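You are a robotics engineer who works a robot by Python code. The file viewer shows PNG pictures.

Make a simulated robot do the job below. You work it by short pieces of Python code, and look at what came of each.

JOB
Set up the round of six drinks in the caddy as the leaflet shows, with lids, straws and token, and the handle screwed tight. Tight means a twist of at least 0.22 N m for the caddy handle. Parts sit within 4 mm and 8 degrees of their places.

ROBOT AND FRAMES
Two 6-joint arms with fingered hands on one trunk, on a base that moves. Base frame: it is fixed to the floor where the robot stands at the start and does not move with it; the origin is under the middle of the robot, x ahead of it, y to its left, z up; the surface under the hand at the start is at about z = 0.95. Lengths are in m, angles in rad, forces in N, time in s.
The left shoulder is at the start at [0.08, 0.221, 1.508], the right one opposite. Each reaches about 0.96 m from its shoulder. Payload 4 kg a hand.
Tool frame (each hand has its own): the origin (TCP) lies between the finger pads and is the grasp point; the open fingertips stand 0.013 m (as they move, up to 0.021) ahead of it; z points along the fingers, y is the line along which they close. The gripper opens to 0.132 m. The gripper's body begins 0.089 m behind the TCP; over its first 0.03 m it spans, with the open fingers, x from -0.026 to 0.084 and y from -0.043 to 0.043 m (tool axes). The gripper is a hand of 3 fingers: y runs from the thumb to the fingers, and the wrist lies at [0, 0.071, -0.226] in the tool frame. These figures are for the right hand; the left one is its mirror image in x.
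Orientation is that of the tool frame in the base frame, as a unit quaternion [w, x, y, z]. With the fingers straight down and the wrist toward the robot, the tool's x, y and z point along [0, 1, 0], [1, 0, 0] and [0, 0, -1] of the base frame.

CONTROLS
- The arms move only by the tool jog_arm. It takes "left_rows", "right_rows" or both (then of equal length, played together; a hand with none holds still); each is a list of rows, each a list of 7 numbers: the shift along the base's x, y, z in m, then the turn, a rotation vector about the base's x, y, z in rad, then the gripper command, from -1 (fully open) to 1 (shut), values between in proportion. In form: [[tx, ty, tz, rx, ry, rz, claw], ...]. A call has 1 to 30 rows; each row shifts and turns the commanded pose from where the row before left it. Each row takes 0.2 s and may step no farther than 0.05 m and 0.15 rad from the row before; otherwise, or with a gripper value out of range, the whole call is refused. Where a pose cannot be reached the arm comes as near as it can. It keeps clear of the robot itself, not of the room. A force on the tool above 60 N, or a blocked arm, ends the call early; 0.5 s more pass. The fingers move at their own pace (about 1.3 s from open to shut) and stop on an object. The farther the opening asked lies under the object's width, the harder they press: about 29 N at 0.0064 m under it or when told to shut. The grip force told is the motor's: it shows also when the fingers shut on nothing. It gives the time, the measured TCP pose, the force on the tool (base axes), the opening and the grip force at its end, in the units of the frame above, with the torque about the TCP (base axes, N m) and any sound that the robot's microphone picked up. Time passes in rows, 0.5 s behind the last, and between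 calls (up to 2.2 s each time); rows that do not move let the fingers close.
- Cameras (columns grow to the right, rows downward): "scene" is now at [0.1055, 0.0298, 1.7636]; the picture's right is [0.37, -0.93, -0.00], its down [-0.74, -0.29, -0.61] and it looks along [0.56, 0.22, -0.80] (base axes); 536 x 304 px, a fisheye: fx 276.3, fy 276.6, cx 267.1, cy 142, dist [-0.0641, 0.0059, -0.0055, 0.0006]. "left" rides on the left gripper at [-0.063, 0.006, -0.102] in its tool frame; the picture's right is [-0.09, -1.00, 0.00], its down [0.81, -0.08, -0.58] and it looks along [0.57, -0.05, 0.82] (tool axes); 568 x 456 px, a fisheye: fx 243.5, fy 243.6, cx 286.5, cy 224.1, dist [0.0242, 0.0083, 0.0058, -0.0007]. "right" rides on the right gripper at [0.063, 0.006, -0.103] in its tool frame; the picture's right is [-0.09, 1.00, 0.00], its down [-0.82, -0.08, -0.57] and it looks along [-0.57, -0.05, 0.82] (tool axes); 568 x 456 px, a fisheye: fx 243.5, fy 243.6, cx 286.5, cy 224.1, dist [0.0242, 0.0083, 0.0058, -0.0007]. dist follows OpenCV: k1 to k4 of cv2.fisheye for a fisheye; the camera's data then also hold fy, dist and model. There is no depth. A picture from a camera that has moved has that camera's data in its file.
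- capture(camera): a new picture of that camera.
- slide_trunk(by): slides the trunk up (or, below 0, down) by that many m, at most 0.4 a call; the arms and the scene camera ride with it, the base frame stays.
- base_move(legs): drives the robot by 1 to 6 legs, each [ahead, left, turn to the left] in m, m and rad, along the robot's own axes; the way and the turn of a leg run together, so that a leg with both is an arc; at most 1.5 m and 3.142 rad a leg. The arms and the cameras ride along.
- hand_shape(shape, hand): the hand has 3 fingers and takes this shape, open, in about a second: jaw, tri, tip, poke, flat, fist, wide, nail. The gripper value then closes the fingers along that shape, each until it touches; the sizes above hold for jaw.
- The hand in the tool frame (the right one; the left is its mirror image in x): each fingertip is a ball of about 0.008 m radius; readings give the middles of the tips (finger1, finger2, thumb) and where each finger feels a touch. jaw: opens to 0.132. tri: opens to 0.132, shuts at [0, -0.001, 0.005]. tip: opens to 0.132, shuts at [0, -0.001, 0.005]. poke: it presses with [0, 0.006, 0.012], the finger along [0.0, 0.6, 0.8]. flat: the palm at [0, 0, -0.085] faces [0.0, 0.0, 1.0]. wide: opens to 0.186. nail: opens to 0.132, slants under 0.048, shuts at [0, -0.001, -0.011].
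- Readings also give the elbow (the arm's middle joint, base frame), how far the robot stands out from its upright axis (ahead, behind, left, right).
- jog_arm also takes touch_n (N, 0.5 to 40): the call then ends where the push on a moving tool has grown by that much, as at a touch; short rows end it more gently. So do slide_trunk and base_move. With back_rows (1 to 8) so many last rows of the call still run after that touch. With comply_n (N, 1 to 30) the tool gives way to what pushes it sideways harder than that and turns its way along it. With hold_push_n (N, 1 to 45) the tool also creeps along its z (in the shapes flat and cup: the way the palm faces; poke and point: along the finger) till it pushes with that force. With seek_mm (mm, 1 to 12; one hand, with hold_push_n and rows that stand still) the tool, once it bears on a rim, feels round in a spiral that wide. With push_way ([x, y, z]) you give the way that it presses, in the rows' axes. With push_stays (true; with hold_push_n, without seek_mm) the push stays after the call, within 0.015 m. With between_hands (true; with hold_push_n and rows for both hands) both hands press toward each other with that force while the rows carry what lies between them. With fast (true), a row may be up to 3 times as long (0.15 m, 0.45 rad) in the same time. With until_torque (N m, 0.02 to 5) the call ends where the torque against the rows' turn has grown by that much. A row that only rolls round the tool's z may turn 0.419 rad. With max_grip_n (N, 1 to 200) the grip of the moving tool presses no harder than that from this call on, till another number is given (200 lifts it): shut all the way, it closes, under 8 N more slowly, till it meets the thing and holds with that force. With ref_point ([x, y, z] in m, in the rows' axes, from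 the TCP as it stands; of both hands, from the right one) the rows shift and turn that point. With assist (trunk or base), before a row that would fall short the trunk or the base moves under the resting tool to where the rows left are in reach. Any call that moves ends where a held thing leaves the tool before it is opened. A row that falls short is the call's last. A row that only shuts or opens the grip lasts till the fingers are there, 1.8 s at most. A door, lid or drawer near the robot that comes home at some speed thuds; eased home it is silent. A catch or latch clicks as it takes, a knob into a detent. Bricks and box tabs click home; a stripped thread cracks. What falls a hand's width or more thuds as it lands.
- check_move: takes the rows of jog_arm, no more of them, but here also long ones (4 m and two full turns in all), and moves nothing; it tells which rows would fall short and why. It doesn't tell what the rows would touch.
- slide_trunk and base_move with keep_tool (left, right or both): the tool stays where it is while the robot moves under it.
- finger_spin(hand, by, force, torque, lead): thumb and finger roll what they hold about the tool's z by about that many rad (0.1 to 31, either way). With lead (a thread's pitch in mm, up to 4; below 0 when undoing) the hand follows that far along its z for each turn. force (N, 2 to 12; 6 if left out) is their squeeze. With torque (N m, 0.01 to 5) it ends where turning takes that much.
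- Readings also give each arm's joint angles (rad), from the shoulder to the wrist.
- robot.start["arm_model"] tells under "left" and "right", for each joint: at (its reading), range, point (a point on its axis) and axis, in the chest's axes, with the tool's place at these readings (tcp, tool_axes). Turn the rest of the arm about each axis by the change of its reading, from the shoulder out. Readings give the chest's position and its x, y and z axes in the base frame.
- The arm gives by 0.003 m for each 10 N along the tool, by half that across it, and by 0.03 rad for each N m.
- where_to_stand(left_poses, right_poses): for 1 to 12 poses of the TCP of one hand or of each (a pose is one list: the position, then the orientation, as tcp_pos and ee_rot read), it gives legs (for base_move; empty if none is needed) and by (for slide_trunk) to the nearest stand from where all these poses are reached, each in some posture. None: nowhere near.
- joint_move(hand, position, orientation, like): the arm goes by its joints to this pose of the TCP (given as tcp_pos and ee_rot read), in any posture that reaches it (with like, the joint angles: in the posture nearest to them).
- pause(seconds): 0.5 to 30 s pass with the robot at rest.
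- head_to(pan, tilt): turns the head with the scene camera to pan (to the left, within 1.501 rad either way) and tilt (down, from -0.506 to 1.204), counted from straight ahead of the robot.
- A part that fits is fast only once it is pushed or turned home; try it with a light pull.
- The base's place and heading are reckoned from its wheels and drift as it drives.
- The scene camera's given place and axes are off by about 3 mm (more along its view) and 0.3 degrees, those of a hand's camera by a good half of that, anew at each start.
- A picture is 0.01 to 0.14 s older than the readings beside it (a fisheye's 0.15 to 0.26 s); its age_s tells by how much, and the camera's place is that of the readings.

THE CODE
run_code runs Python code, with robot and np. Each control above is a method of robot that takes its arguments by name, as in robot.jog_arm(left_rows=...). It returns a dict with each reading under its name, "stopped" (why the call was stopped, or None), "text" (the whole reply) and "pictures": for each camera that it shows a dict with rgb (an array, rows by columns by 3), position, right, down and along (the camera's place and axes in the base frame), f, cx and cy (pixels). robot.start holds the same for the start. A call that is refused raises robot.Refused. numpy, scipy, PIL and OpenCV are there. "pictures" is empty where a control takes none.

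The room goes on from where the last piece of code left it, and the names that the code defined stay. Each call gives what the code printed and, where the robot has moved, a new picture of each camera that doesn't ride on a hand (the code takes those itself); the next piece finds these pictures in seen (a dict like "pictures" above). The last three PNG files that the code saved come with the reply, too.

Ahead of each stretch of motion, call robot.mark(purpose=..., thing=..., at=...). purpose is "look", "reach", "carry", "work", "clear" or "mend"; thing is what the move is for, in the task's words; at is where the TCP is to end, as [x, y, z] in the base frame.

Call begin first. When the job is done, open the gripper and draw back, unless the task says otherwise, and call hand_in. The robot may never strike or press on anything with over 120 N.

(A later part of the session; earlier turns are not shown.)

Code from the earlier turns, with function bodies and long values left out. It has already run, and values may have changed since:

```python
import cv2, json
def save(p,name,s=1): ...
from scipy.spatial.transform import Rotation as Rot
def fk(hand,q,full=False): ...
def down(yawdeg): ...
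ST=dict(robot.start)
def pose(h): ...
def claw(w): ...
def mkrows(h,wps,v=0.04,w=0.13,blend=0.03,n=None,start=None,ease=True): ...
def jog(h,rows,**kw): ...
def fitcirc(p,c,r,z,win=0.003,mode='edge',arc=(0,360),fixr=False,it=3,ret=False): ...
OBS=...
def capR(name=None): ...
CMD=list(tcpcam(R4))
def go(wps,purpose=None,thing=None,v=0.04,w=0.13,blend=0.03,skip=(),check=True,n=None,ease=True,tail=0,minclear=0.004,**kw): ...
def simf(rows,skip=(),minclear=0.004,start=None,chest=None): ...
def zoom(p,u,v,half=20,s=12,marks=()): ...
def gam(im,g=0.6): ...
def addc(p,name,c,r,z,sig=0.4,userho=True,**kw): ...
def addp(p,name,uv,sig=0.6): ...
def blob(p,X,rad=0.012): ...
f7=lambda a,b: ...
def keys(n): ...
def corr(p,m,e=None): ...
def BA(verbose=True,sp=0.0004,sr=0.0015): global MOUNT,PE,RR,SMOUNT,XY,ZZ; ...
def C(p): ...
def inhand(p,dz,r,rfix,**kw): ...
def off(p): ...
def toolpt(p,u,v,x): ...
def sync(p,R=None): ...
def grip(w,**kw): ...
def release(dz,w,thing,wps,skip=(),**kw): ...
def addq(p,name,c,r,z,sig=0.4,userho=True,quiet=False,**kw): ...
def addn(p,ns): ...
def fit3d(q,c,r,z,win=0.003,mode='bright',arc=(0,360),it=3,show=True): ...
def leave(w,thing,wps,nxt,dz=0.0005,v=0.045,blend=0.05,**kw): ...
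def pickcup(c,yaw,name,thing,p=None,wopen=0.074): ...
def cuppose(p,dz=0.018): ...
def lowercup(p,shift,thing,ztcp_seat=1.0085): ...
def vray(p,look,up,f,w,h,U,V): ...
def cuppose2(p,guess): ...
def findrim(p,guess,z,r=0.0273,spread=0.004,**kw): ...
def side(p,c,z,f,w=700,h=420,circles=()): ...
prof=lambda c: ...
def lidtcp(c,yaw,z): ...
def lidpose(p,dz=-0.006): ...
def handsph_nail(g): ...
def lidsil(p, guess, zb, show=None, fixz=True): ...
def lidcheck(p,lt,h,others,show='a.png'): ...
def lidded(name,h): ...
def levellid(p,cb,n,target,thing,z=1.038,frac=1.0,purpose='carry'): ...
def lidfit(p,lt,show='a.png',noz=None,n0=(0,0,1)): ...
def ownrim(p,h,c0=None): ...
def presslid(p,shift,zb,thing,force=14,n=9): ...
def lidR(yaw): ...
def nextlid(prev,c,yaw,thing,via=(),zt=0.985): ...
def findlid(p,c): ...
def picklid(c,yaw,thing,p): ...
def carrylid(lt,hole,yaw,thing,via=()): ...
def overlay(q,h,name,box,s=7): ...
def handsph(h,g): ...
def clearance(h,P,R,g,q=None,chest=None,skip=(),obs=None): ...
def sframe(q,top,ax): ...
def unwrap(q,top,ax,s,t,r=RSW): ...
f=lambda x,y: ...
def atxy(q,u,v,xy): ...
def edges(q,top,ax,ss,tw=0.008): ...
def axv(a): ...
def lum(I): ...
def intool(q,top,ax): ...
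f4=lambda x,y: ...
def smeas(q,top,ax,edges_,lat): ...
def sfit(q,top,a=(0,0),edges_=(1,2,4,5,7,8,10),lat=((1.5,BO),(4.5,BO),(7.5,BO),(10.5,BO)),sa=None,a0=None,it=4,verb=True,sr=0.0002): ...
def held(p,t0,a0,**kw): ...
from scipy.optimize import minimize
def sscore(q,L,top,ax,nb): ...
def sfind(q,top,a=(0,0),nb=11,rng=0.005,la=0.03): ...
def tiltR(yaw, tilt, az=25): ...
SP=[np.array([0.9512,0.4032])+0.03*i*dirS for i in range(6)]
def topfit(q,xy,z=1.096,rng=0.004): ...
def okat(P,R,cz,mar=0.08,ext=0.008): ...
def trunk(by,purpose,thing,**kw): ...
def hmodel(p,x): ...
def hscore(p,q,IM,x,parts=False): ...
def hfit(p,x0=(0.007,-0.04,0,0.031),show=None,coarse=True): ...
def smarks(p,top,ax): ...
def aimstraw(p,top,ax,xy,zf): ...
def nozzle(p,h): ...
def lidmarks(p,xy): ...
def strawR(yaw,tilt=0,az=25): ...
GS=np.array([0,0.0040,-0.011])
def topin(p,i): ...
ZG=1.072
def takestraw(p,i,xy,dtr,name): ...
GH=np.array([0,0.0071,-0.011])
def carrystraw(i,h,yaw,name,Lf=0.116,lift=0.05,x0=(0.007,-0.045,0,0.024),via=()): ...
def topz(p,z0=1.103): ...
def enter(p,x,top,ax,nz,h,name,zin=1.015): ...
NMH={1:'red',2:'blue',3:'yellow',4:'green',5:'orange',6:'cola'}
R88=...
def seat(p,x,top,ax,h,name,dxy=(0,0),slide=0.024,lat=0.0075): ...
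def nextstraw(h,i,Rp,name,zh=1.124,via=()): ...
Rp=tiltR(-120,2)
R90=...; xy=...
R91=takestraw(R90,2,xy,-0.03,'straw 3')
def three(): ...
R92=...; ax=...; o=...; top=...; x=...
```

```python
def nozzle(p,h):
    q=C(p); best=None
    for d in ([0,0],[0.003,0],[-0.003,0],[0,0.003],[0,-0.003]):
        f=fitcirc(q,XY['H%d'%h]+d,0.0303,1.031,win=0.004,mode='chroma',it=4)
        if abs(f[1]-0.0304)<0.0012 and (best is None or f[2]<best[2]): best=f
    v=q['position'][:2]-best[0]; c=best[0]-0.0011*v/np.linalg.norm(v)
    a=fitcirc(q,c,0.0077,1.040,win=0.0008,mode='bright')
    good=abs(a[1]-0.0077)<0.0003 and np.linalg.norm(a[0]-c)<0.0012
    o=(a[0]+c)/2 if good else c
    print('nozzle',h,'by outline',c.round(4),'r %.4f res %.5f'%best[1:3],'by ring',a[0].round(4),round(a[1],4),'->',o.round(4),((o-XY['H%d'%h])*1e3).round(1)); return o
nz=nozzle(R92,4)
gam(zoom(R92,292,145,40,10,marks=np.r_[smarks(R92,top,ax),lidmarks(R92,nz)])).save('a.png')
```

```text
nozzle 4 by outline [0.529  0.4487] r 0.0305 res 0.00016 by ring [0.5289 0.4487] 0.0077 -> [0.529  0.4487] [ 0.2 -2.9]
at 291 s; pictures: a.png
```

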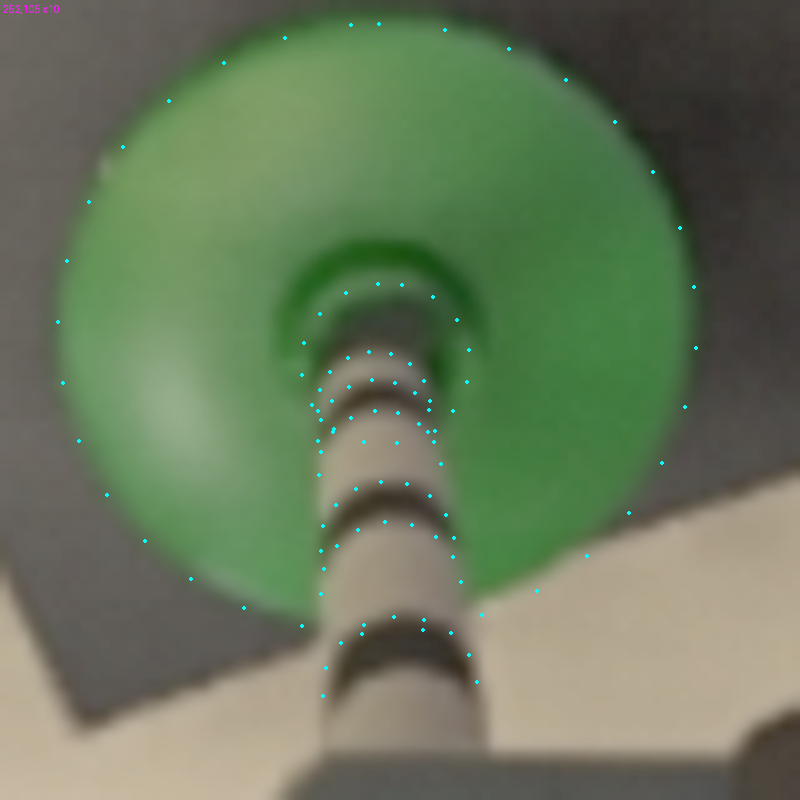

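```python
o=enter(R92,x,top,ax,nz,4,'straw 3')
if o:
    R93,x,top,ax=o; nz=nozzle(R93,4); g=top+ax*x[3]; dxy=nz-g[:2]; print('grip to nozzle',dxy*1e3)
```

```text
9 rows; joint margin 0.17  ext 0.349 elbow z 1.14 dq 0.03 {}
right stop: None pos [0.5273 0.4555 1.1225] z [ 0.002 -0.018 -1.   ] F [0.6, 0.3, -0.3] T [0.02, -0.04, 0.01] w 0.0 gf 1.7 q [-0.77  0.07  0.    2.28  0.34 -1.74  2.75] chest z 1.5073 t 293.2
    right joints allow a turn about the tool's z of: [0.175, -0.698] | right_touch: [[0.005, 0.0052, -0.0107], [-0.0046, 0.0043, -0.0113], [-0.0005, -0.0008, -0.0123]]
cam-tcp [0.5283 0.4541 1.1223] minus reading [ 1.  -1.4 -0.2] minus cmd [-1.   0.7 -0.6] rot vs read/cmd (mrad) [-0.1 -2.3  0.6] [-4.1  0.   2.7]
held: y0 5.5 mm, tilt y -1.02 x -0.60 deg, top 20.4 mm above tips [2.69 0.87 0.6 ] foot [0.5276 0.4488 1.0138] axis [-0.006 -0.    -1.   ]
slid -0.3 mm
nozzle 4 by outline [0.529  0.4492] r 0.0299 res 0.00024 by ring [0.5289 0.4493] 0.0079 -> [0.5289 0.4493] [ 0.2 -2.3]
grip to nozzle [0.6478 0.4792]
at 293 s; pictures: scene, a.png
```

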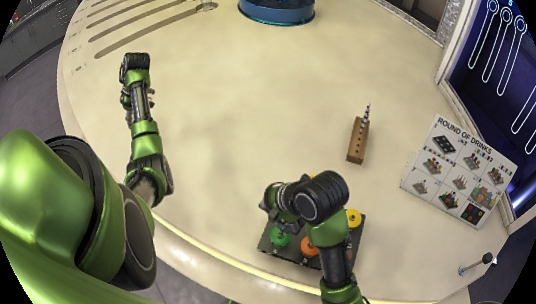

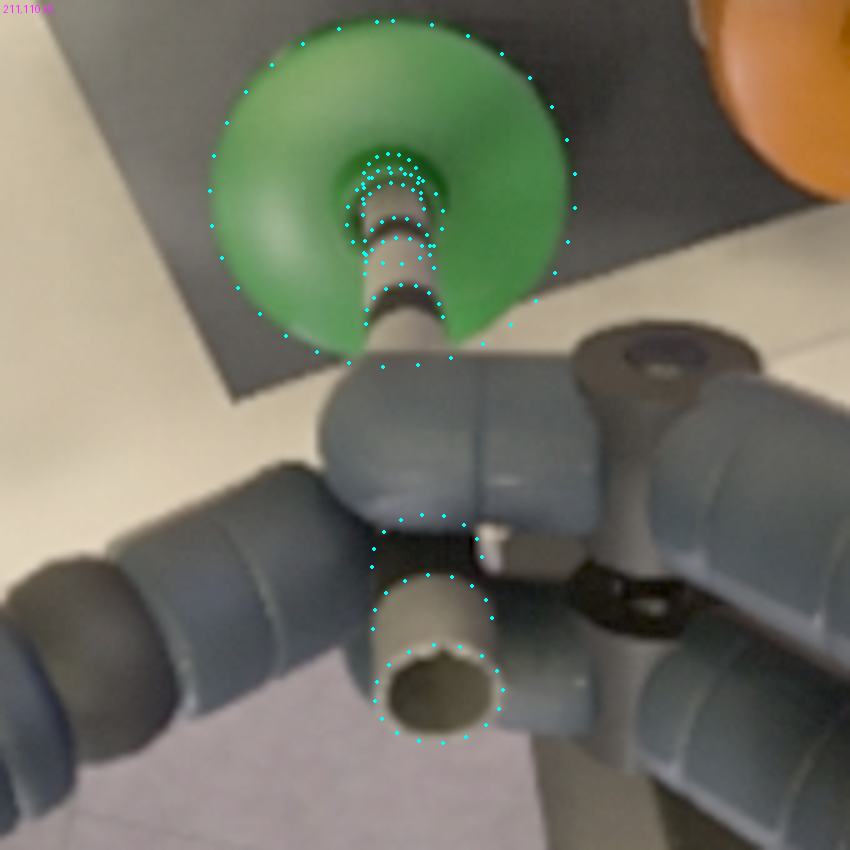

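```python
def seat(p,x,top,ax,h,name,dxy=(0,0),slide=0.024,lat=0.0075):
    foot=top+0.14*ax; dz=foot[2]-0.9625; ey=CMD[1][:,1]*[1,1,0]; ey/=np.linalg.norm(ey); sk=(NMH[h],NMH[h]+'_n')
    D=lambda v,w:[float(v[0]),float(v[1]),float(v[2]),0,0,0,claw(w)]
    c=np.r_[dxy,0]; Z=np.array([0,0,-1.]); slide=min(slide,0.9625+0.14-x[3]-0.001-1.053)
    rows=[D(c+0.2*dz*Z,0),D(-(0.012-x[0])*ey+0.27*dz*Z,0.004),D(-0.002*ey+0.27*dz*Z,0.008),D(0.17*dz*Z,0.008),D(0.09*dz*Z+0.001*Z,0.008)]
    rows+=[D((slide*Z+lat*ey)/8,0.008)]*8+[D(0*Z,0.008)]
    if not simf(rows,sk,0.003): print('NOT RUN'); return None
    tot=np.sum([r_[:3] for r_ in rows],0)
    robot.mark(purpose='carry',thing=name,at=[float(v) for v in CMD[0]+tot])
    ST['right_touch']=None
    r=jog('right',rows); CMD[0]=CMD[0]+tot
    p2=capR(); print(p2['tips']*1e3,'touch',r.get('right_touch'))
    gam(zoom(p2,310,225,105,4,marks=lidmarks(p2,XY['H%d'%h]+np.array(DXY.get(h,[0,0]))))).save('a.png')
    return p2
DXY={4:[0.0002,-0.0025]}
R94=seat(R93,x,top,ax,4,'straw 3',dxy=dxy)
```

```text
14 rows; joint margin 0.27  ext 0.309 elbow z 1.13 dq 0.05 {'st5': (0.024, 13)}
right stop: None pos [0.5279 0.4576 1.045 ] z [ 0.002 -0.018 -1.   ] F [-0.2, 0.9, -0.1] T [0.02, -0.02, -0.03] w 0.0085 gf 0.1 q [-0.78 -0.04  0.    2.15  0.33 -1.5   2.67] chest z 1.5073 t 296.3
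    right joints allow a turn about the tool's z of: [0.175, -0.873]
cam-tcp [0.5281 0.4575 1.0437] minus reading [ 0.2 -0.1 -1.3] minus cmd [-1.9  2.6 -2.9] rot vs read/cmd (mrad) [-0.5 -3.  -0.5] [-4.5 -0.7  1.6]
[[ 11.5  11.8 -11. ]
 [-12.8  12.1 -10.2]
 [ -0.1 -13.2 -11.7]] touch None
at 296 s; pictures: scene, a.png
```

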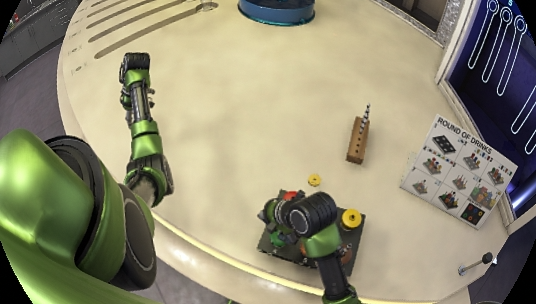

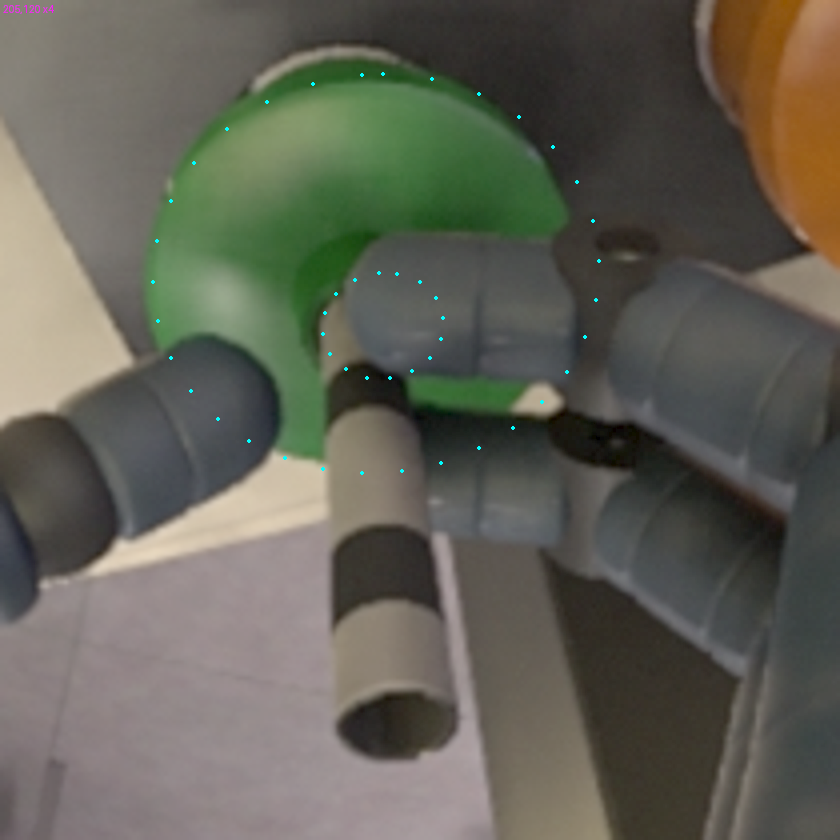

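```python
def nextstraw(h,i,Rp,name,zh=1.124,via=()):
    OBS['st%d'%h]=(XY['H%d'%h][0],XY['H%d'%h][1],0.005,1.104)
    ey=CMD[1][:,1]*[1,1,0]; ey/=np.linalg.norm(ey); P0=CMD[0]+0.001*ey
    hov=np.r_[SP[i],zh]-Rp@GS-[0.0,0.0015,-0.002]
    u=hov-P0; u[2]=0; u/=np.linalg.norm(u)
    wps=[(P0+[0,0,0.008],CMD[1],claw(0.022)),(np.r_[P0[:2],1.130],CMD[1],claw(0.022)),*via,(hov-0.06*u+[0,0,0.012],Rp,claw(0.018)),(hov,Rp,claw(0.018))]
    sk=(NMH[h],NMH[h]+'_n')
    r=go(wps,'reach',name,blend=0.02,skip=sk,minclear=-0.003,tail=2)
    if r is None: return None
    p=capR('a.png'); return p,topin(p,i)
Rp=tiltR(-120,7)
for c in (1.47,1.48,1.49): print(c,[okat(np.r_[SP[3],z]-Rp@GS,Rp,c) for z in (1.072,1.1,1.13)])
def strawR(yaw,rel=-2.6): return down(yaw)@Rot.from_rotvec([np.radians(rel),0,0]).as_matrix()
for y in (-130,-120,-110,-100):
    Rh=strawR(y,3); print(y,[[int(okat(np.r_[XY['H3'],z]-Rh@GH,Rh,c)) for z in (1.053,1.11,1.17)] for c in (1.47,1.48,1.49,1.5)])
```

```text
1.47 [np.True_, np.True_, np.True_]
1.48 [np.False_, np.True_, np.True_]
1.49 [np.False_, np.True_, np.True_]
-130 [[1, 1, 1], [1, 1, 1], [1, 1, 1], [1, 1, 1]]
-120 [[1, 1, 1], [1, 1, 1], [1, 1, 1], [1, 1, 1]]
-110 [[1, 1, 0], [1, 1, 1], [1, 1, 1], [1, 1, 1]]
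-100 [[1, 1, 0], [1, 1, 0], [1, 1, 0], [1, 1, 1]]
at 296 s; pictures: none, as the robot has not moved
```

```python
o=nextstraw(4,3,Rp,'straw 4')
if o: R95,xy=o
```

```text
19 rows; joint margin 0.26  ext 0.015 elbow z 1.13 dq 0.21 {'s3': (0.021, 18), 's4': (0.026, 18), 'st5': (0.022, 0), 'st4': (0.006, 0)}
right stop: None pos [1.0414 0.4302 1.1155] z [ 0.112  0.047 -0.993] F [0.2, -0.6, -0.2] T [-0.01, 0.0, 0.01] w 0.0189 gf 0.1 q [-0.14  0.98  0.    0.71  0.48 -1.04  2.34] chest z 1.5068 t 300.2
    right joints allow a turn about the tool's z of: [0.524, -0.349]
cam-tcp [1.0423 0.4309 1.1142] minus reading [ 0.9  0.7 -1.3] minus cmd [ 1.   1.8 -1.3] rot vs read/cmd (mrad) [ 0.2  1.8 -3. ] [-5.   0.5  1.7]
straw 3 [1.0393 0.4263] 0.4 in tool [-1.6  7.2 17.5]
at 300 s; pictures: scene, a.png
```

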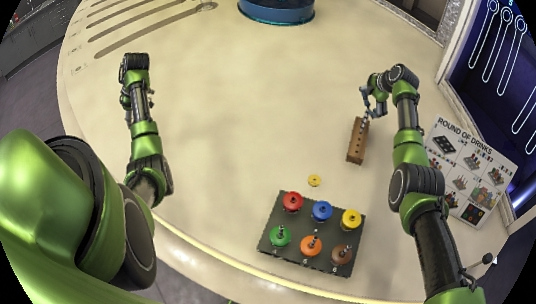

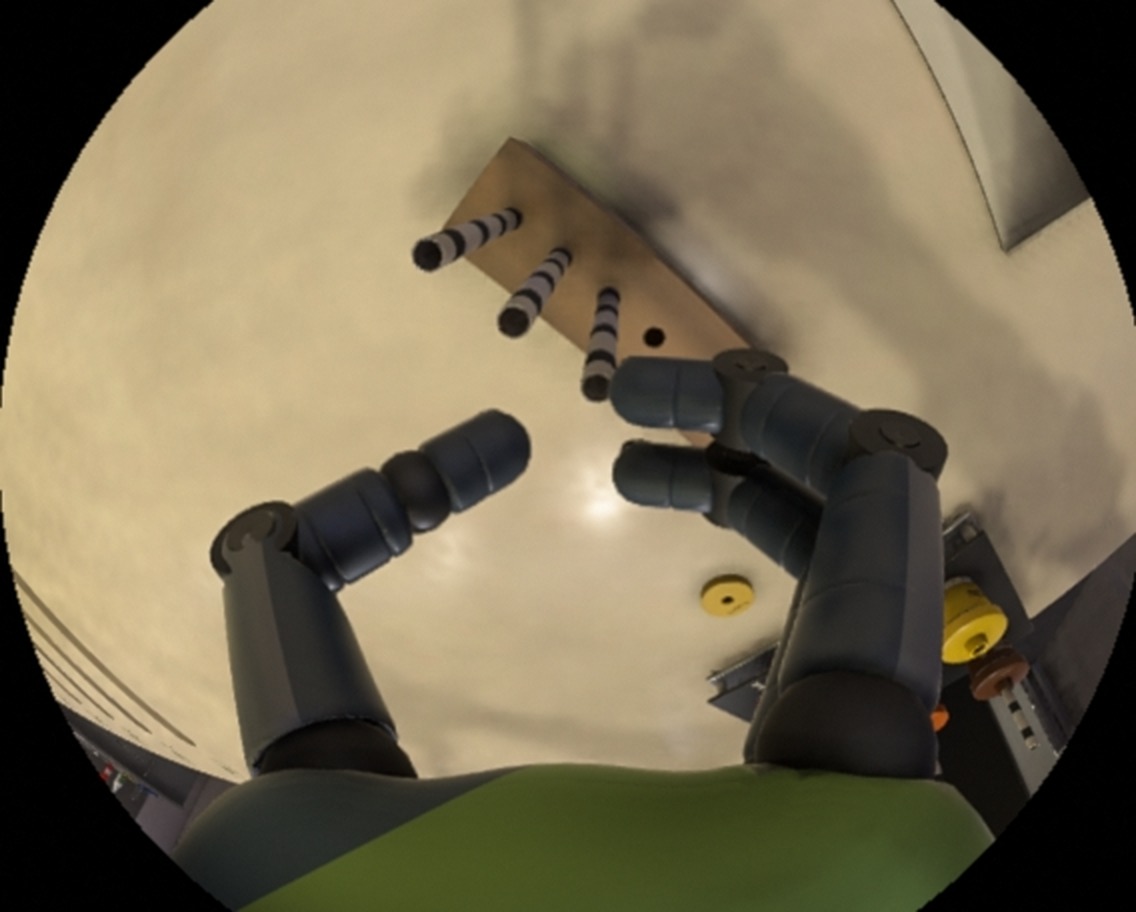

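```python
def carrystraw(i,h,yaw,name,rel=-2.6,Lf=0.117,lift=0.05,via=()):
    Rh=strawR(yaw,rel); tgt=np.r_[XY['H%d'%h],1.049+Lf]-Rh@GH-[0.0,0.001,-0.001]
    P0=CMD[0]; R0=CMD[1]; u=(tgt-P0); u[2]=0; u/=np.linalg.norm(u); sh=-0.0025*R0[:,1]*[1,1,0]
    wps=[(P0+sh+[0,0,0.012],R0,1.0),(P0+sh+[0,0,lift],R0,1.0),(np.r_[(P0+0.09*u)[:2],tgt[2]+0.002],Rot.from_rotvec(0.6*Rot.from_matrix(Rh@R0.T).as_rotvec()).as_matrix()@R0,1.0),*via,(tgt-0.05*u+[0,0,0.008],Rh,1.0),(tgt,Rh,1.0)]
    r=go(wps,'carry',name,blend=0.012,skip=('s%d'%i,),tail=3,minclear=0.003)
    if r is None: return None
    OBS.pop('s%d'%i,None)
    p=capR(); x,top,ax=hfit(p,(0.007,np.radians(rel),0,0.023)); nz=nozzle(p,h)
    gam(zoom(p,296,195,75,6,marks=np.r_[smarks(p,top,ax),lidmarks(p,nz)])).save('a.png')
    return p,x,top,ax,nz
ST['right_touch']=None
R96=takestraw(R95,3,xy,-0.037,'straw 4')
if R96 is not None and three():
    o=carrystraw(3,3,-120,'straw 4',rel=3)
    if o: R97,x,top,ax,nz=o; save(R97,'b.png',2)
else: save(R96,'a.png',2)
```

```text
arm [  0.2  -0.6 -15.7]
3 rows; joint margin 0.58  ext 0.015 elbow z 1.34 dq 0.03 {'s4': (0.013, 2)}
right stop: None pos [1.0399 0.4298 1.0995] z [ 0.112  0.049 -0.993] F [0.7, 0.4, -0.4] T [0.03, 0.0, 0.03] w 0.0171 gf 0.0 q [-0.14  0.97  0.    0.68  0.49 -1.    2.32] chest z 1.5068 t 302.3
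    right joints allow a turn about the tool's z of: [0.524, -0.349]
right stop: None pos [1.0406 0.4305 1.0621] z [ 0.112  0.049 -0.993] F [0.1, 0.3, 0.1] T [-0.02, 0.0, -0.04] w 0.0171 gf 0.1 q [-0.14  0.98  0.    0.69  0.49 -1.01  2.33] chest z 1.468 t 303.5
right stop: None pos [1.041  0.4309 1.0617] z [ 0.112  0.049 -0.993] F [-0.5, -0.1, 0.5] T [-0.03, 0.01, 0.0] w 0.0 gf 1.7 q [-0.14  0.98  0.    0.68  0.49 -1.01  2.33] chest z 1.4679 t 304.8
    right joints allow a turn about the tool's z of: [0.524, -0.349] | right_touch: [[0.0048, 0.0049, -0.0105], [-0.004, 0.0049, -0.0102], [0.0005, -0.0012, -0.0136]]
cam-tcp [1.0413 0.4308 1.062 ] minus reading [ 0.3 -0.1  0.3] minus cmd [-0.2  2.2 -0.8] rot vs read/cmd (mrad) [-0.7 -1.9 -0.1] [-4.  -3.6  2.7]
[[ 12.3   7.9 -11.1]
 [-12.5   4.5 -11.1]
 [ -0.5  -8.4 -12.6]]
touch [[0.0048, 0.0049, -0.0105], [-0.004, 0.0049, -0.0102], [0.0005, -0.0012, -0.0136]]
16 rows; joint margin 0.11 (12, array([-0.18,  0.21,  2.36,  0.43, -1.9 ,  2.81])) ext 0.017 elbow z 1.11 dq 0.25 {'s4': (0.006, 0), 's5': (0.029, 0)}
right stop: None pos [0.693  0.3119 1.1564] z [ 0.028  0.044 -0.999] F [0.4, -0.2, 0.6] T [0.02, -0.03, 0.01] w 0.0 gf 2.1 q [-0.18  0.21  0.    2.37  0.43 -1.9   2.81] chest z 1.4673 t 308.8
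    right joints allow a turn about the tool's z of: [0.175, -0.349] | right_touch: [[0.005, 0.0054, -0.0109], [-0.0035, 0.0057, -0.0108], [0.0011, -0.0008, -0.012]]
cam-tcp [0.6929 0.3115 1.1555] minus reading [-0.1 -0.4 -0.9] minus cmd [-0.1  1.7 -0.9] rot vs read/cmd (mrad) [-0.2  0.6 -1.6] [-1.5 -1.7  1.9]
held: y0 5.0 mm, tilt y 1.39 x -0.12 deg, top 19.4 mm above tips [1.42 0.39 0.6 ] foot [0.6918 0.3096 1.0457] axis [ 0.014  0.024 -1.   ]
nozzle 3 by outline [0.6896 0.3052] r 0.0306 res 0.00021 by ring [0.6896 0.3052] 0.0082 -> [0.6896 0.3052] [0.5 1. ]
at 309 s; pictures: scene, a.png, b.png
```

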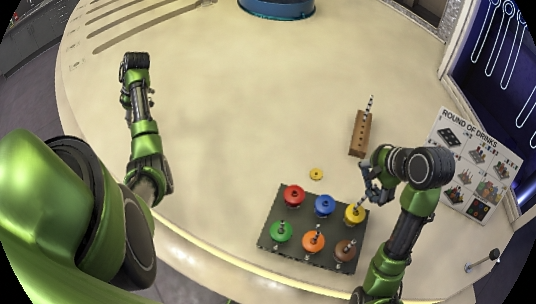

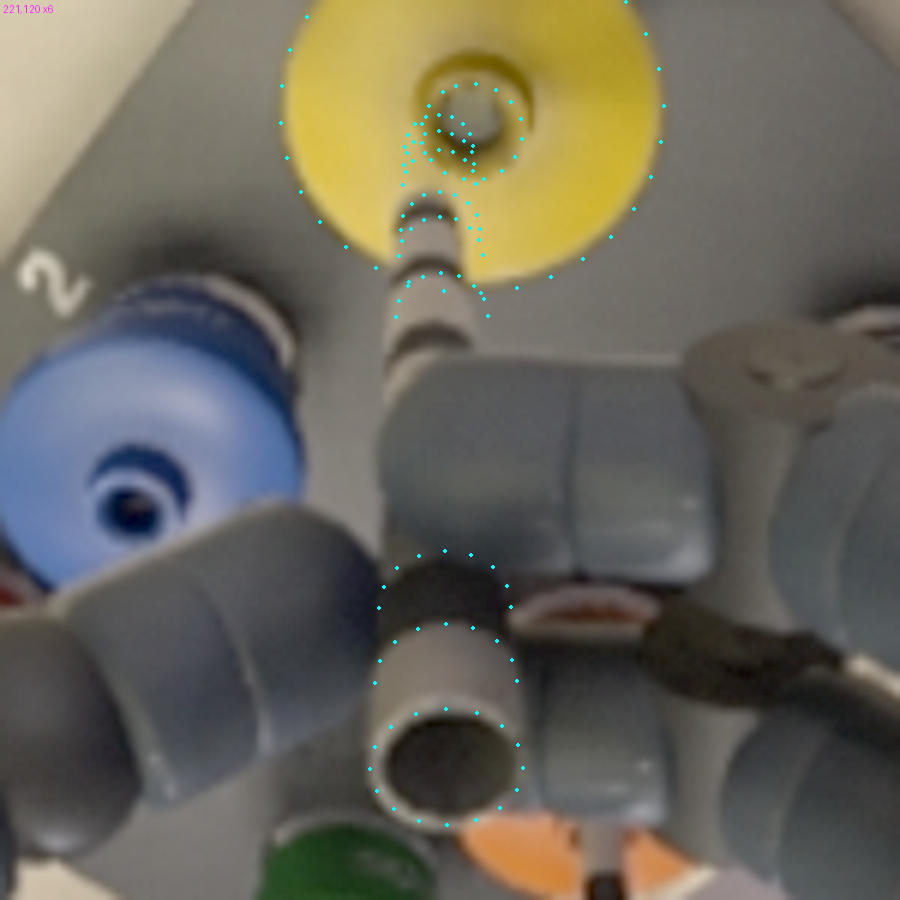

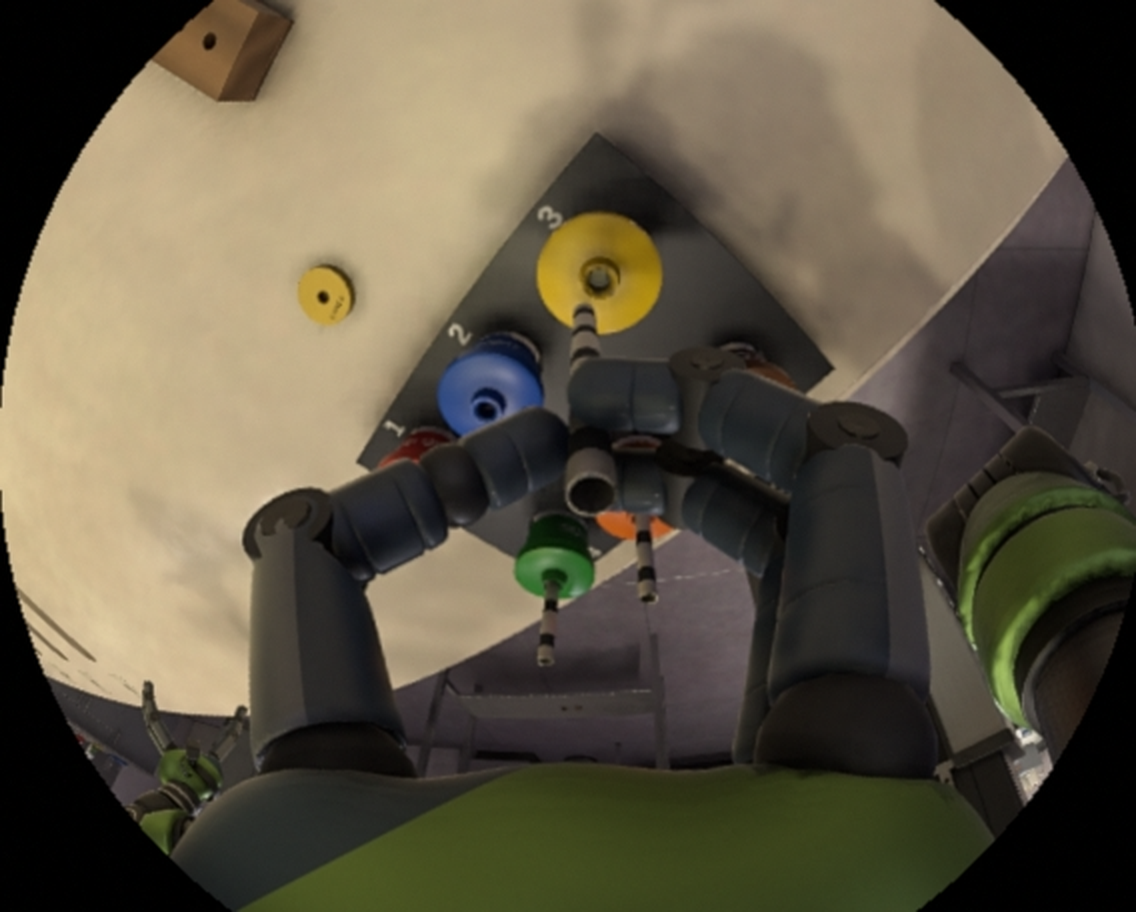

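```python
def hfit(p,x0=(0.007,-0.04,0,0.031),show=None,coarse=True,wide=False):
    q=C(p); up=cv2.GaussianBlur(p['rgb'].astype(np.float32),(0,0),0.4); IM=[np.log(lum(up)+10)]+[np.log(up[...,k]+20) for k in range(3)]
    x0=np.array(x0,float); sc=np.array([1e-3,1e-2,1e-2,1e-3]); starts=[x0]
    if coarse:
        AX=np.arange(-0.24,0.061,0.015) if wide else x0[2]+np.arange(-0.03,0.031,0.015)
        AY=np.arange(-0.2,0.201,0.0125) if wide else np.arange(-0.05,0.051,0.0125)
        G=[(hscore(p,q,IM,[y,a,b,s]),y,a,b,s) for y in x0[0]+np.arange(-0.002,0.0021,0.002) for a in x0[1]+AY for b in AX for s in x0[3]+np.arange(-0.004,0.0041,0.002)]
        G.sort(reverse=True); starts=[np.array(g[1:]) for g in G[:4]]
    best=None
    for x0 in starts:
        s=minimize(lambda z:-hscore(p,q,IM,x0+z*sc),np.zeros(4),method='Nelder-Mead',options=dict(xatol=0.02,fatol=1e-4,initial_simplex=np.r_[np.zeros((1,4)),0.5*np.eye(4)]))
        if best is None or s.fun<best[0]: best=(s.fun,x0+s.x*sc)
    x=best[1]; top,ax=hmodel(p,x); foot=top+0.14*ax
    print('held: y0 %.1f mm, tilt y %.2f x %.2f deg, top %.1f mm above tips'%(x[0]*1e3,np.degrees(x[1]),np.degrees(x[2]),x[3]*1e3),np.round(hscore(p,q,IM,x,True),2),'foot',foot.round(4),'axis',ax.round(3))
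    return x,top,ax
x,top,ax=hfit(R97,(0.006,0.03,0,0.023),wide=True)
gam(zoom(R97,296,195,75,6,marks=np.r_[smarks(R97,top,ax),lidmarks(R97,nz)])).save('a.png')
hfit(R96,(0.006,0.08,-0.07,0.023))
```

```text
held: y0 4.8 mm, tilt y 0.05 x -5.24 deg, top 21.0 mm above tips [2.59 0.68 0.59] foot [0.6841 0.3174 1.0478] axis [-0.052  0.088 -0.995]
held: y0 3.6 mm, tilt y 6.06 x -4.41 deg, top 21.2 mm above tips [1.9  0.69 0.6 ] foot [1.0377 0.4265 0.9537] axis [-0.005 -0.005 -1.   ]
at 309 s; pictures: a.png
```

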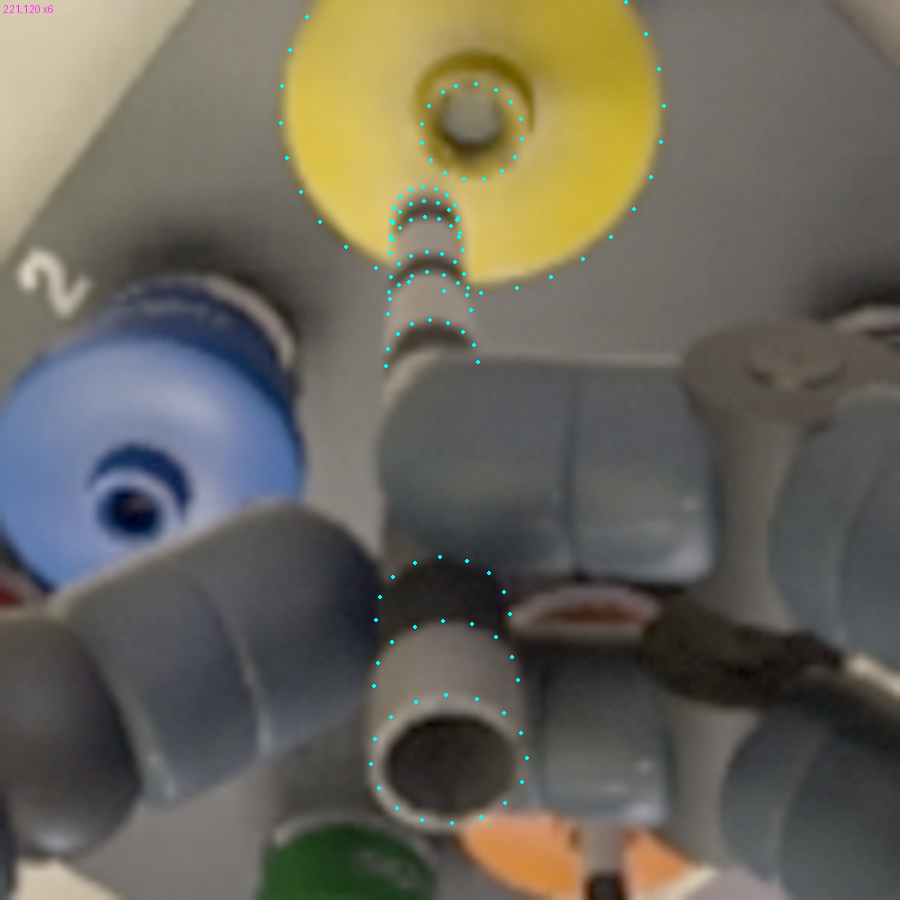

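```python
def align(p,x,top,ax,nz,h,name,n=4):
    Pn,Rn=aimstraw(p,top,ax,nz,1.047)
    r=go([(Pn,Rn,1.0)],'carry',name,n=n,tail=2)
    if r is None: return None
    p2=capR(); x2,top,ax=hfit(p2,x); nz=nozzle(p2,h); print('foot to nozzle',((nz-(top+0.14*ax)[:2])*1e3).round(1))
    gam(zoom(p2,296,195,75,6,marks=np.r_[smarks(p2,top,ax),lidmarks(p2,nz)])).save('a.png')
    return p2,x2,top,ax,nz
o=align(R97,x,top,ax,nz,3,'straw 4')
if o: R98,x,top,ax,nz=o
```

```text
6 rows; joint margin 0.09 (3, array([-0.24,  0.21,  2.37,  0.31, -1.92,  2.75])) ext 0.377 elbow z 1.11 dq 0.04 {}
right stop: None pos [0.6924 0.3088 1.1549] z [ 0.081 -0.036 -0.996] F [-0.1, 0.7, 0.4] T [0.02, 0.01, 0.0] w 0.0 gf 2.0 q [-0.24  0.2   0.    2.39  0.31 -1.92  2.76] chest z 1.4673 t 310.0
    right joints allow a turn about the tool's z of: [0.349, -0.175] | right_touch: [[0.0047, 0.0043, -0.011], [-0.0038, 0.0049, -0.0118], [0.0002, -0.0004, -0.0118]]
cam-tcp [0.6938 0.3095 1.1541] minus reading [ 1.4  0.7 -0.8] minus cmd [ 0.8  2.2 -1.8] rot vs read/cmd (mrad) [-4.   1.6 -2.4] [ 2.6 -1.8  1.1]
held: y0 4.9 mm, tilt y -0.28 x -5.25 deg, top 21.1 mm above tips [2.52 0.83 0.6 ] foot [0.6908 0.3067 1.0461] axis [ 0.003  0.009 -1.   ]
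nozzle 3 by outline [0.6901 0.3045] r 0.0310 res 0.00034 by ring [0.6904 0.3044] 0.0078 -> [0.6903 0.3044] [1.1 0.2]
foot to nozzle [-0.5 -2.3]
at 310 s; pictures: scene, a.png
```

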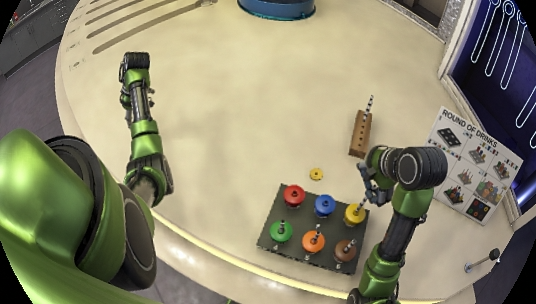

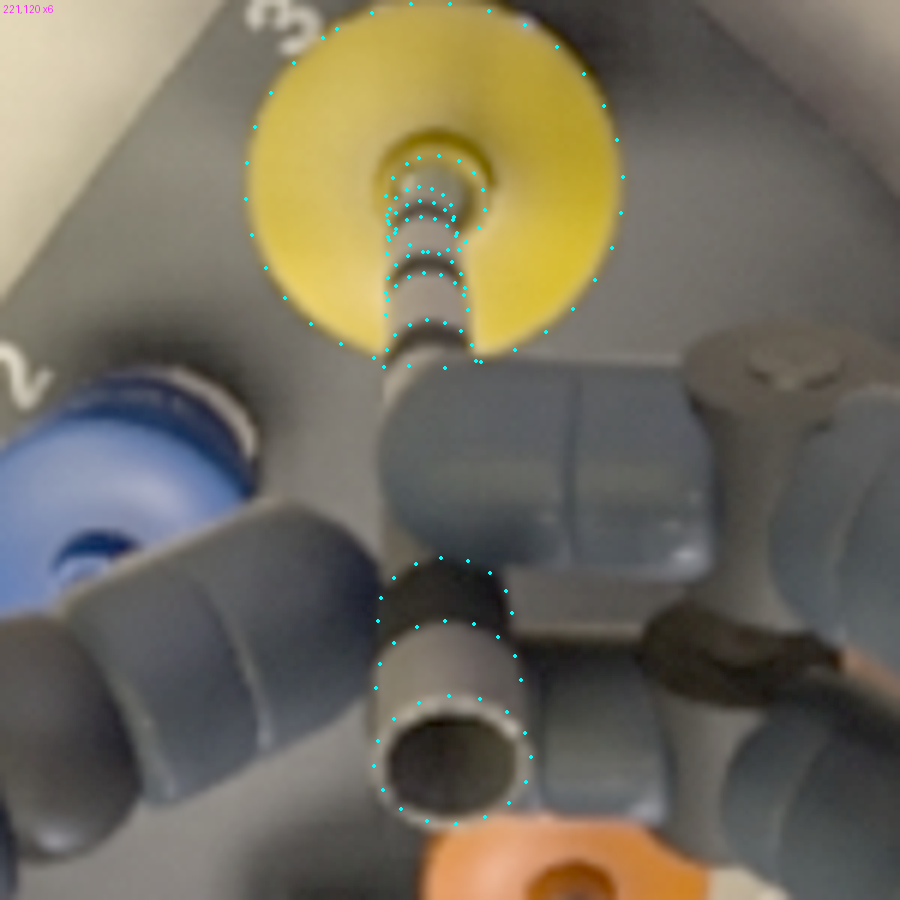

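```python
o=enter(R98,x,top,ax,nz,3,'straw 4')
if o:
    R99,x,top,ax=o; nz=nozzle(R99,3); g=top+ax*x[3]; dxy=nz-g[:2]; print('grip to nozzle',dxy*1e3,R99['tips']*1e3)
```

```text
9 rows; joint margin 0.08 (1, array([-0.24,  0.21,  2.37,  0.3 , -1.93,  2.75])) ext 0.370 elbow z 1.10 dq 0.03 {}
right stop: None pos [0.6921 0.3071 1.125 ] z [ 0.075 -0.051 -0.996] F [0.3, -0.1, -0.2] T [0.0, -0.03, -0.02] w 0.0 gf 2.2 q [-0.25  0.13  0.    2.35  0.29 -1.83  2.72] chest z 1.4673 t 312.1
    right joints allow a turn about the tool's z of: [0.349, -0.349] | right_touch: [[0.0052, 0.0051, -0.0104], [-0.0055, 0.0055, -0.0108], [0.0015, -0.0001, -0.012]]
cam-tcp [0.6934 0.3063 1.1236] minus reading [ 1.3 -0.8 -1.4] minus cmd [ 0.6  0.4 -1.2] rot vs read/cmd (mrad) [-1.  -2.6 -0.5] [-0.  -2.9  2.3]
held: y0 4.9 mm, tilt y -0.45 x -5.44 deg, top 21.2 mm above tips [2.22 0.75 0.6 ] foot [0.6901 0.3028 1.0159] axis [-0.     0.002 -1.   ]
slid 0.2 mm
nozzle 3 by outline [0.6905 0.3025] r 0.0306 res 0.00037 by ring [0.6904 0.3026] 0.0078 -> [0.6905 0.3026] [ 1.3 -1.7]
grip to nozzle [ 0.336  -0.0728] [[ 12.3   7.9 -11.1]
 [-12.5   4.5 -11.1]
 [ -0.1  -8.2 -13.1]]
at 312 s; pictures: scene, a.png
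```

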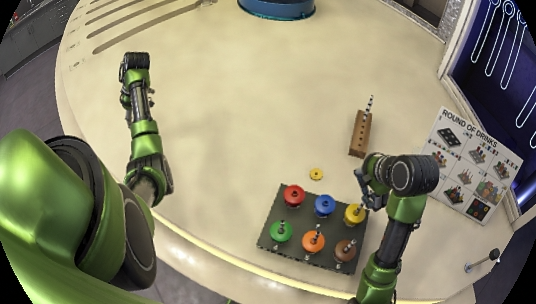

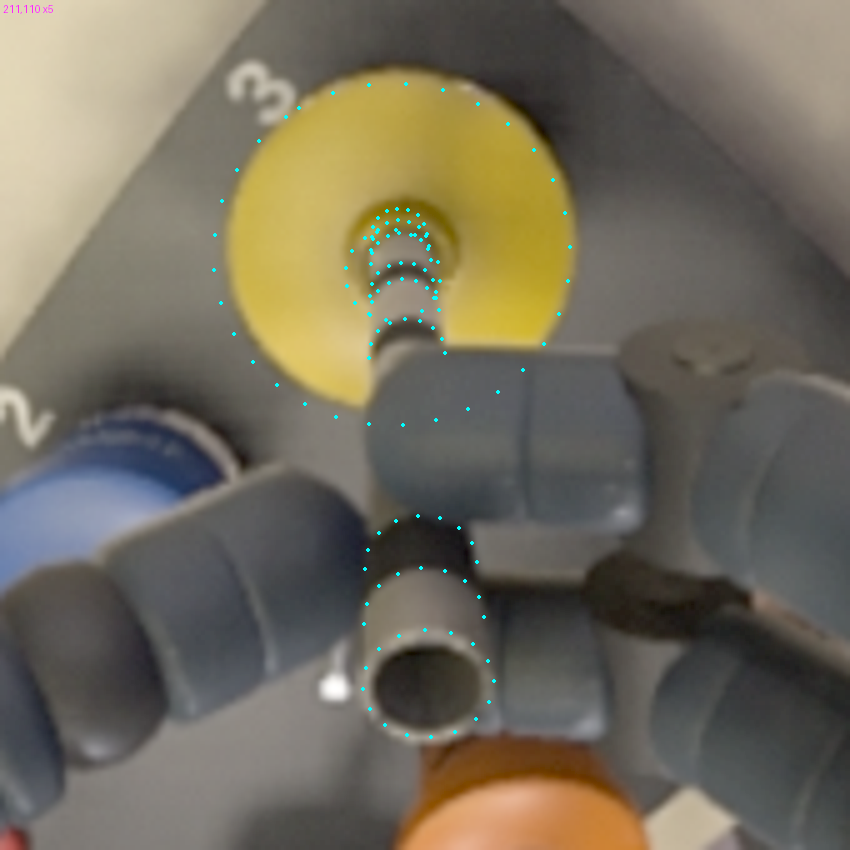

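```python
xs=x.copy(); xs[0]=0.0078
R100=seat(R99,xs,top,ax,3,'straw 4',dxy=dxy,slide=0.02,lat=0.0055)
for tl in (8,10,12,14):
    for y in (-135,-130,-125,-120):
        R=tiltR(y,tl,az=25); cs=[c for c in np.arange(1.30,1.585,0.005) if okat(np.r_[SP[4],1.072]-R@GS,R,c)]
        print('s4',tl,y,max(cs) if cs else None, {k:round(float(v),4) for k,v in clearance('right',np.r_[SP[4],1.072]-R@GS,R,claw(0.016)).items() if k=='s5'})
for tl in (10,12,14,16,18):
    out={}
    for y in (-170,-160,-150,-140,-130):
        R=tiltR(y,tl,az=25); cs=[c for c in np.arange(1.30,1.585,0.005) if okat(np.r_[SP[5],1.072]-R@GS,R,c)]
        out[y]=round(float(max(cs)),3) if cs else None
    print('s5',tl,out)
```

```text
14 rows; joint margin 0.21  ext 0.338 elbow z 1.09 dq 0.05 {}
right stop: None pos [0.6932 0.3083 1.0497] z [ 0.078 -0.05  -0.996] F [0.2, -0.3, 0.0] T [-0.02, 0.05, 0.03] w 0.0083 gf 0.0 q [-0.25 -0.    0.    2.25  0.28 -1.59  2.65] chest z 1.4673 t 315.0
    right joints allow a turn about the tool's z of: [0.349, -0.698]
cam-tcp [0.6953 0.3071 1.0481] minus reading [ 2.1 -1.2 -1.6] minus cmd [ 1.8  0.6 -2.4] rot vs read/cmd (mrad) [-2.7 -0.6  3.9] [-0.1 -3.5  2.4]
[[ 11.9  12.1 -10.8]
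 [-11.7  12.  -11.3]
 [  0.3 -13.7 -12.1]] touch None
s4 8 -135 1.4049999999999978 {'s5': 0.001}
s4 8 -130 1.3899999999999981 {'s5': 0.0034}
s4 8 -125 1.3749999999999984 {'s5': 0.0056}
s4 8 -120 1.344999999999999 {'s5': 0.0073}
s4 10 -135 1.4349999999999972 {'s5': 0.0011}
s4 10 -130 1.4249999999999974 {'s5': 0.0035}
s4 10 -125 1.4099999999999977 {'s5': 0.0057}
s4 10 -120 1.394999999999998 {'s5': 0.0074}
s4 12 -135 1.4599999999999966 {'s5': 0.0012}
s4 12 -130 1.4499999999999968 {'s5': 0.0036}
s4 12 -125 1.439999999999997 {'s5': 0.0057}
s4 12 -120 1.4249999999999974 {'s5': 0.0074}
s4 14 -135 1.4749999999999963 {'s5': 0.0013}
s4 14 -130 1.4699999999999964 {'s5': 0.0037}
s4 14 -125 1.4599999999999966 {'s5': 0.0058}
s4 14 -120 1.4499999999999968 {'s5': 0.0075}
s5 10 {-170: None, -160: None, -150: None, -140: None, -130: None}
s5 12 {-170: None, -160: None, -150: None, -140: None, -130: None}
s5 14 {-170: 1.35, -160: None, -150: None, -140: 1.35, -130: 1.3}
s5 16 {-170: 1.39, -160: None, -150: None, -140: 1.39, -130: 1.365}
s5 18 {-170: 1.415, -160: None, -150: None, -140: 1.415, -130: 1.395}
at 315 s; pictures: scene, a.png
```

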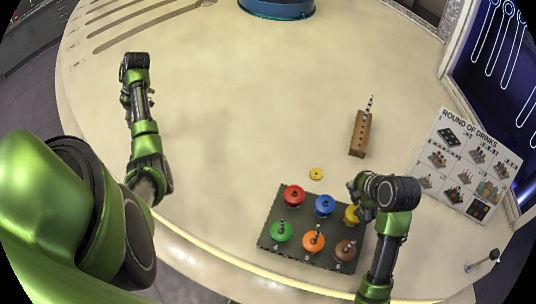

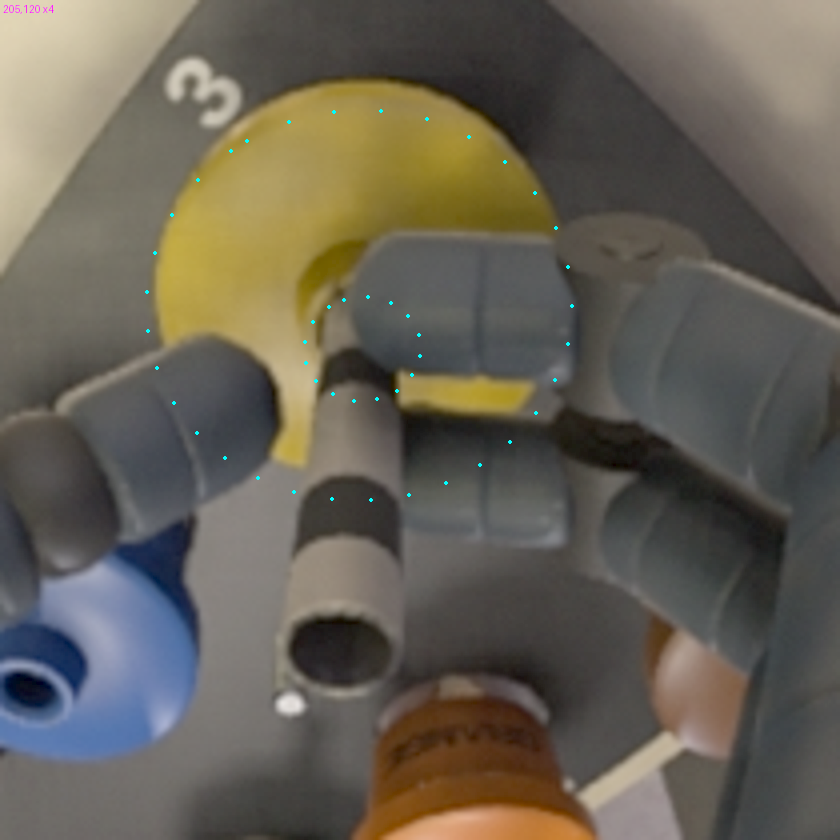

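```python
def strawR(yaw,rel=-2.6,relx=0): return down(yaw)@Rot.from_rotvec([np.radians(rel),-np.radians(relx),0]).as_matrix()
print(strawR(-120,-0.3,-5.3)[:,2], CMD[1][:,2])
for h,rx in ((2,-6),(1,-4.7)):
    for y in (-150,-140,-120,-110,-100,-90):
        Rh=strawR(y,-0.5,rx); cs=[c for c in np.arange(1.38,1.585,0.005) if all(okat(np.r_[XY['H%d'%h],z]-Rh@GH,Rh,c,mar=0.1) for z in (1.053,1.11,1.175))]
        print(h,y,round(min(cs),3) if cs else None)
PL,RL=pose('left'); print(PL,clearance('left',PL,RL,-1,obs={}))
print(fk('left',np.array(ST['left_joint angles']),True)[2].round(3))
```

```text
[ 0.0774 -0.0507 -0.9957] [ 0.0749 -0.0522 -0.9958]
2 -150 None
2 -140 None
2 -120 1.46
2 -110 1.47
2 -100 1.48
2 -90 1.495
1 -150 1.475
1 -140 None
1 -120 None
1 -110 1.435
1 -100 1.445
1 -90 1.455
[0.5676 1.0929 1.0804] {'table': np.float64(0.09331048232514383), 'leaf': np.float64(0.8782167034591105)}
[[ 0.074  0.219  0.104]
 [ 0.075  0.219  0.001]
 [ 0.127  0.264 -0.088]
 [ 0.271  0.389 -0.273]
 [ 0.357  0.464 -0.261]
 [ 0.516  0.603 -0.162]
 [ 0.492  0.624 -0.224]]
at 315 s; pictures: none, as the robot has not moved
```

```python
Rp=tiltR(-125,12)
o=nextstraw(3,4,Rp,'straw 5',zh=1.126)
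if o: R101,xy=o
```

```text
16 rows; joint margin 0.19  ext 0.015 elbow z 1.09 dq 0.23 {'s4': (0.021, 13), 's5': (0.028, 13), 'st3': (0.005, 0)}
right stop: None pos [1.0701 0.4403 1.1161] z [ 0.186  0.09  -0.978] F [-0.4, 0.1, 0.1] T [0.01, 0.01, 0.01] w 0.0189 gf 0.1 q [-0.14  1.04  0.    0.69  0.46 -0.96  2.41] chest z 1.4673 t 319.1
    right joints allow a turn about the tool's z of: [0.349, -0.349]
cam-tcp [1.0713 0.4394 1.1146] minus reading [ 1.2 -0.9 -1.5] minus cmd [-0.1  2.3 -3.3] rot vs read/cmd (mrad) [-0.8  0.7 -0.6] [-0.1  2.3  6.3]
straw 4 [1.0663 0.4332] 0.22 in tool [-2.4 11.2 16.8]
at 319 s; pictures: scene, a.png
```

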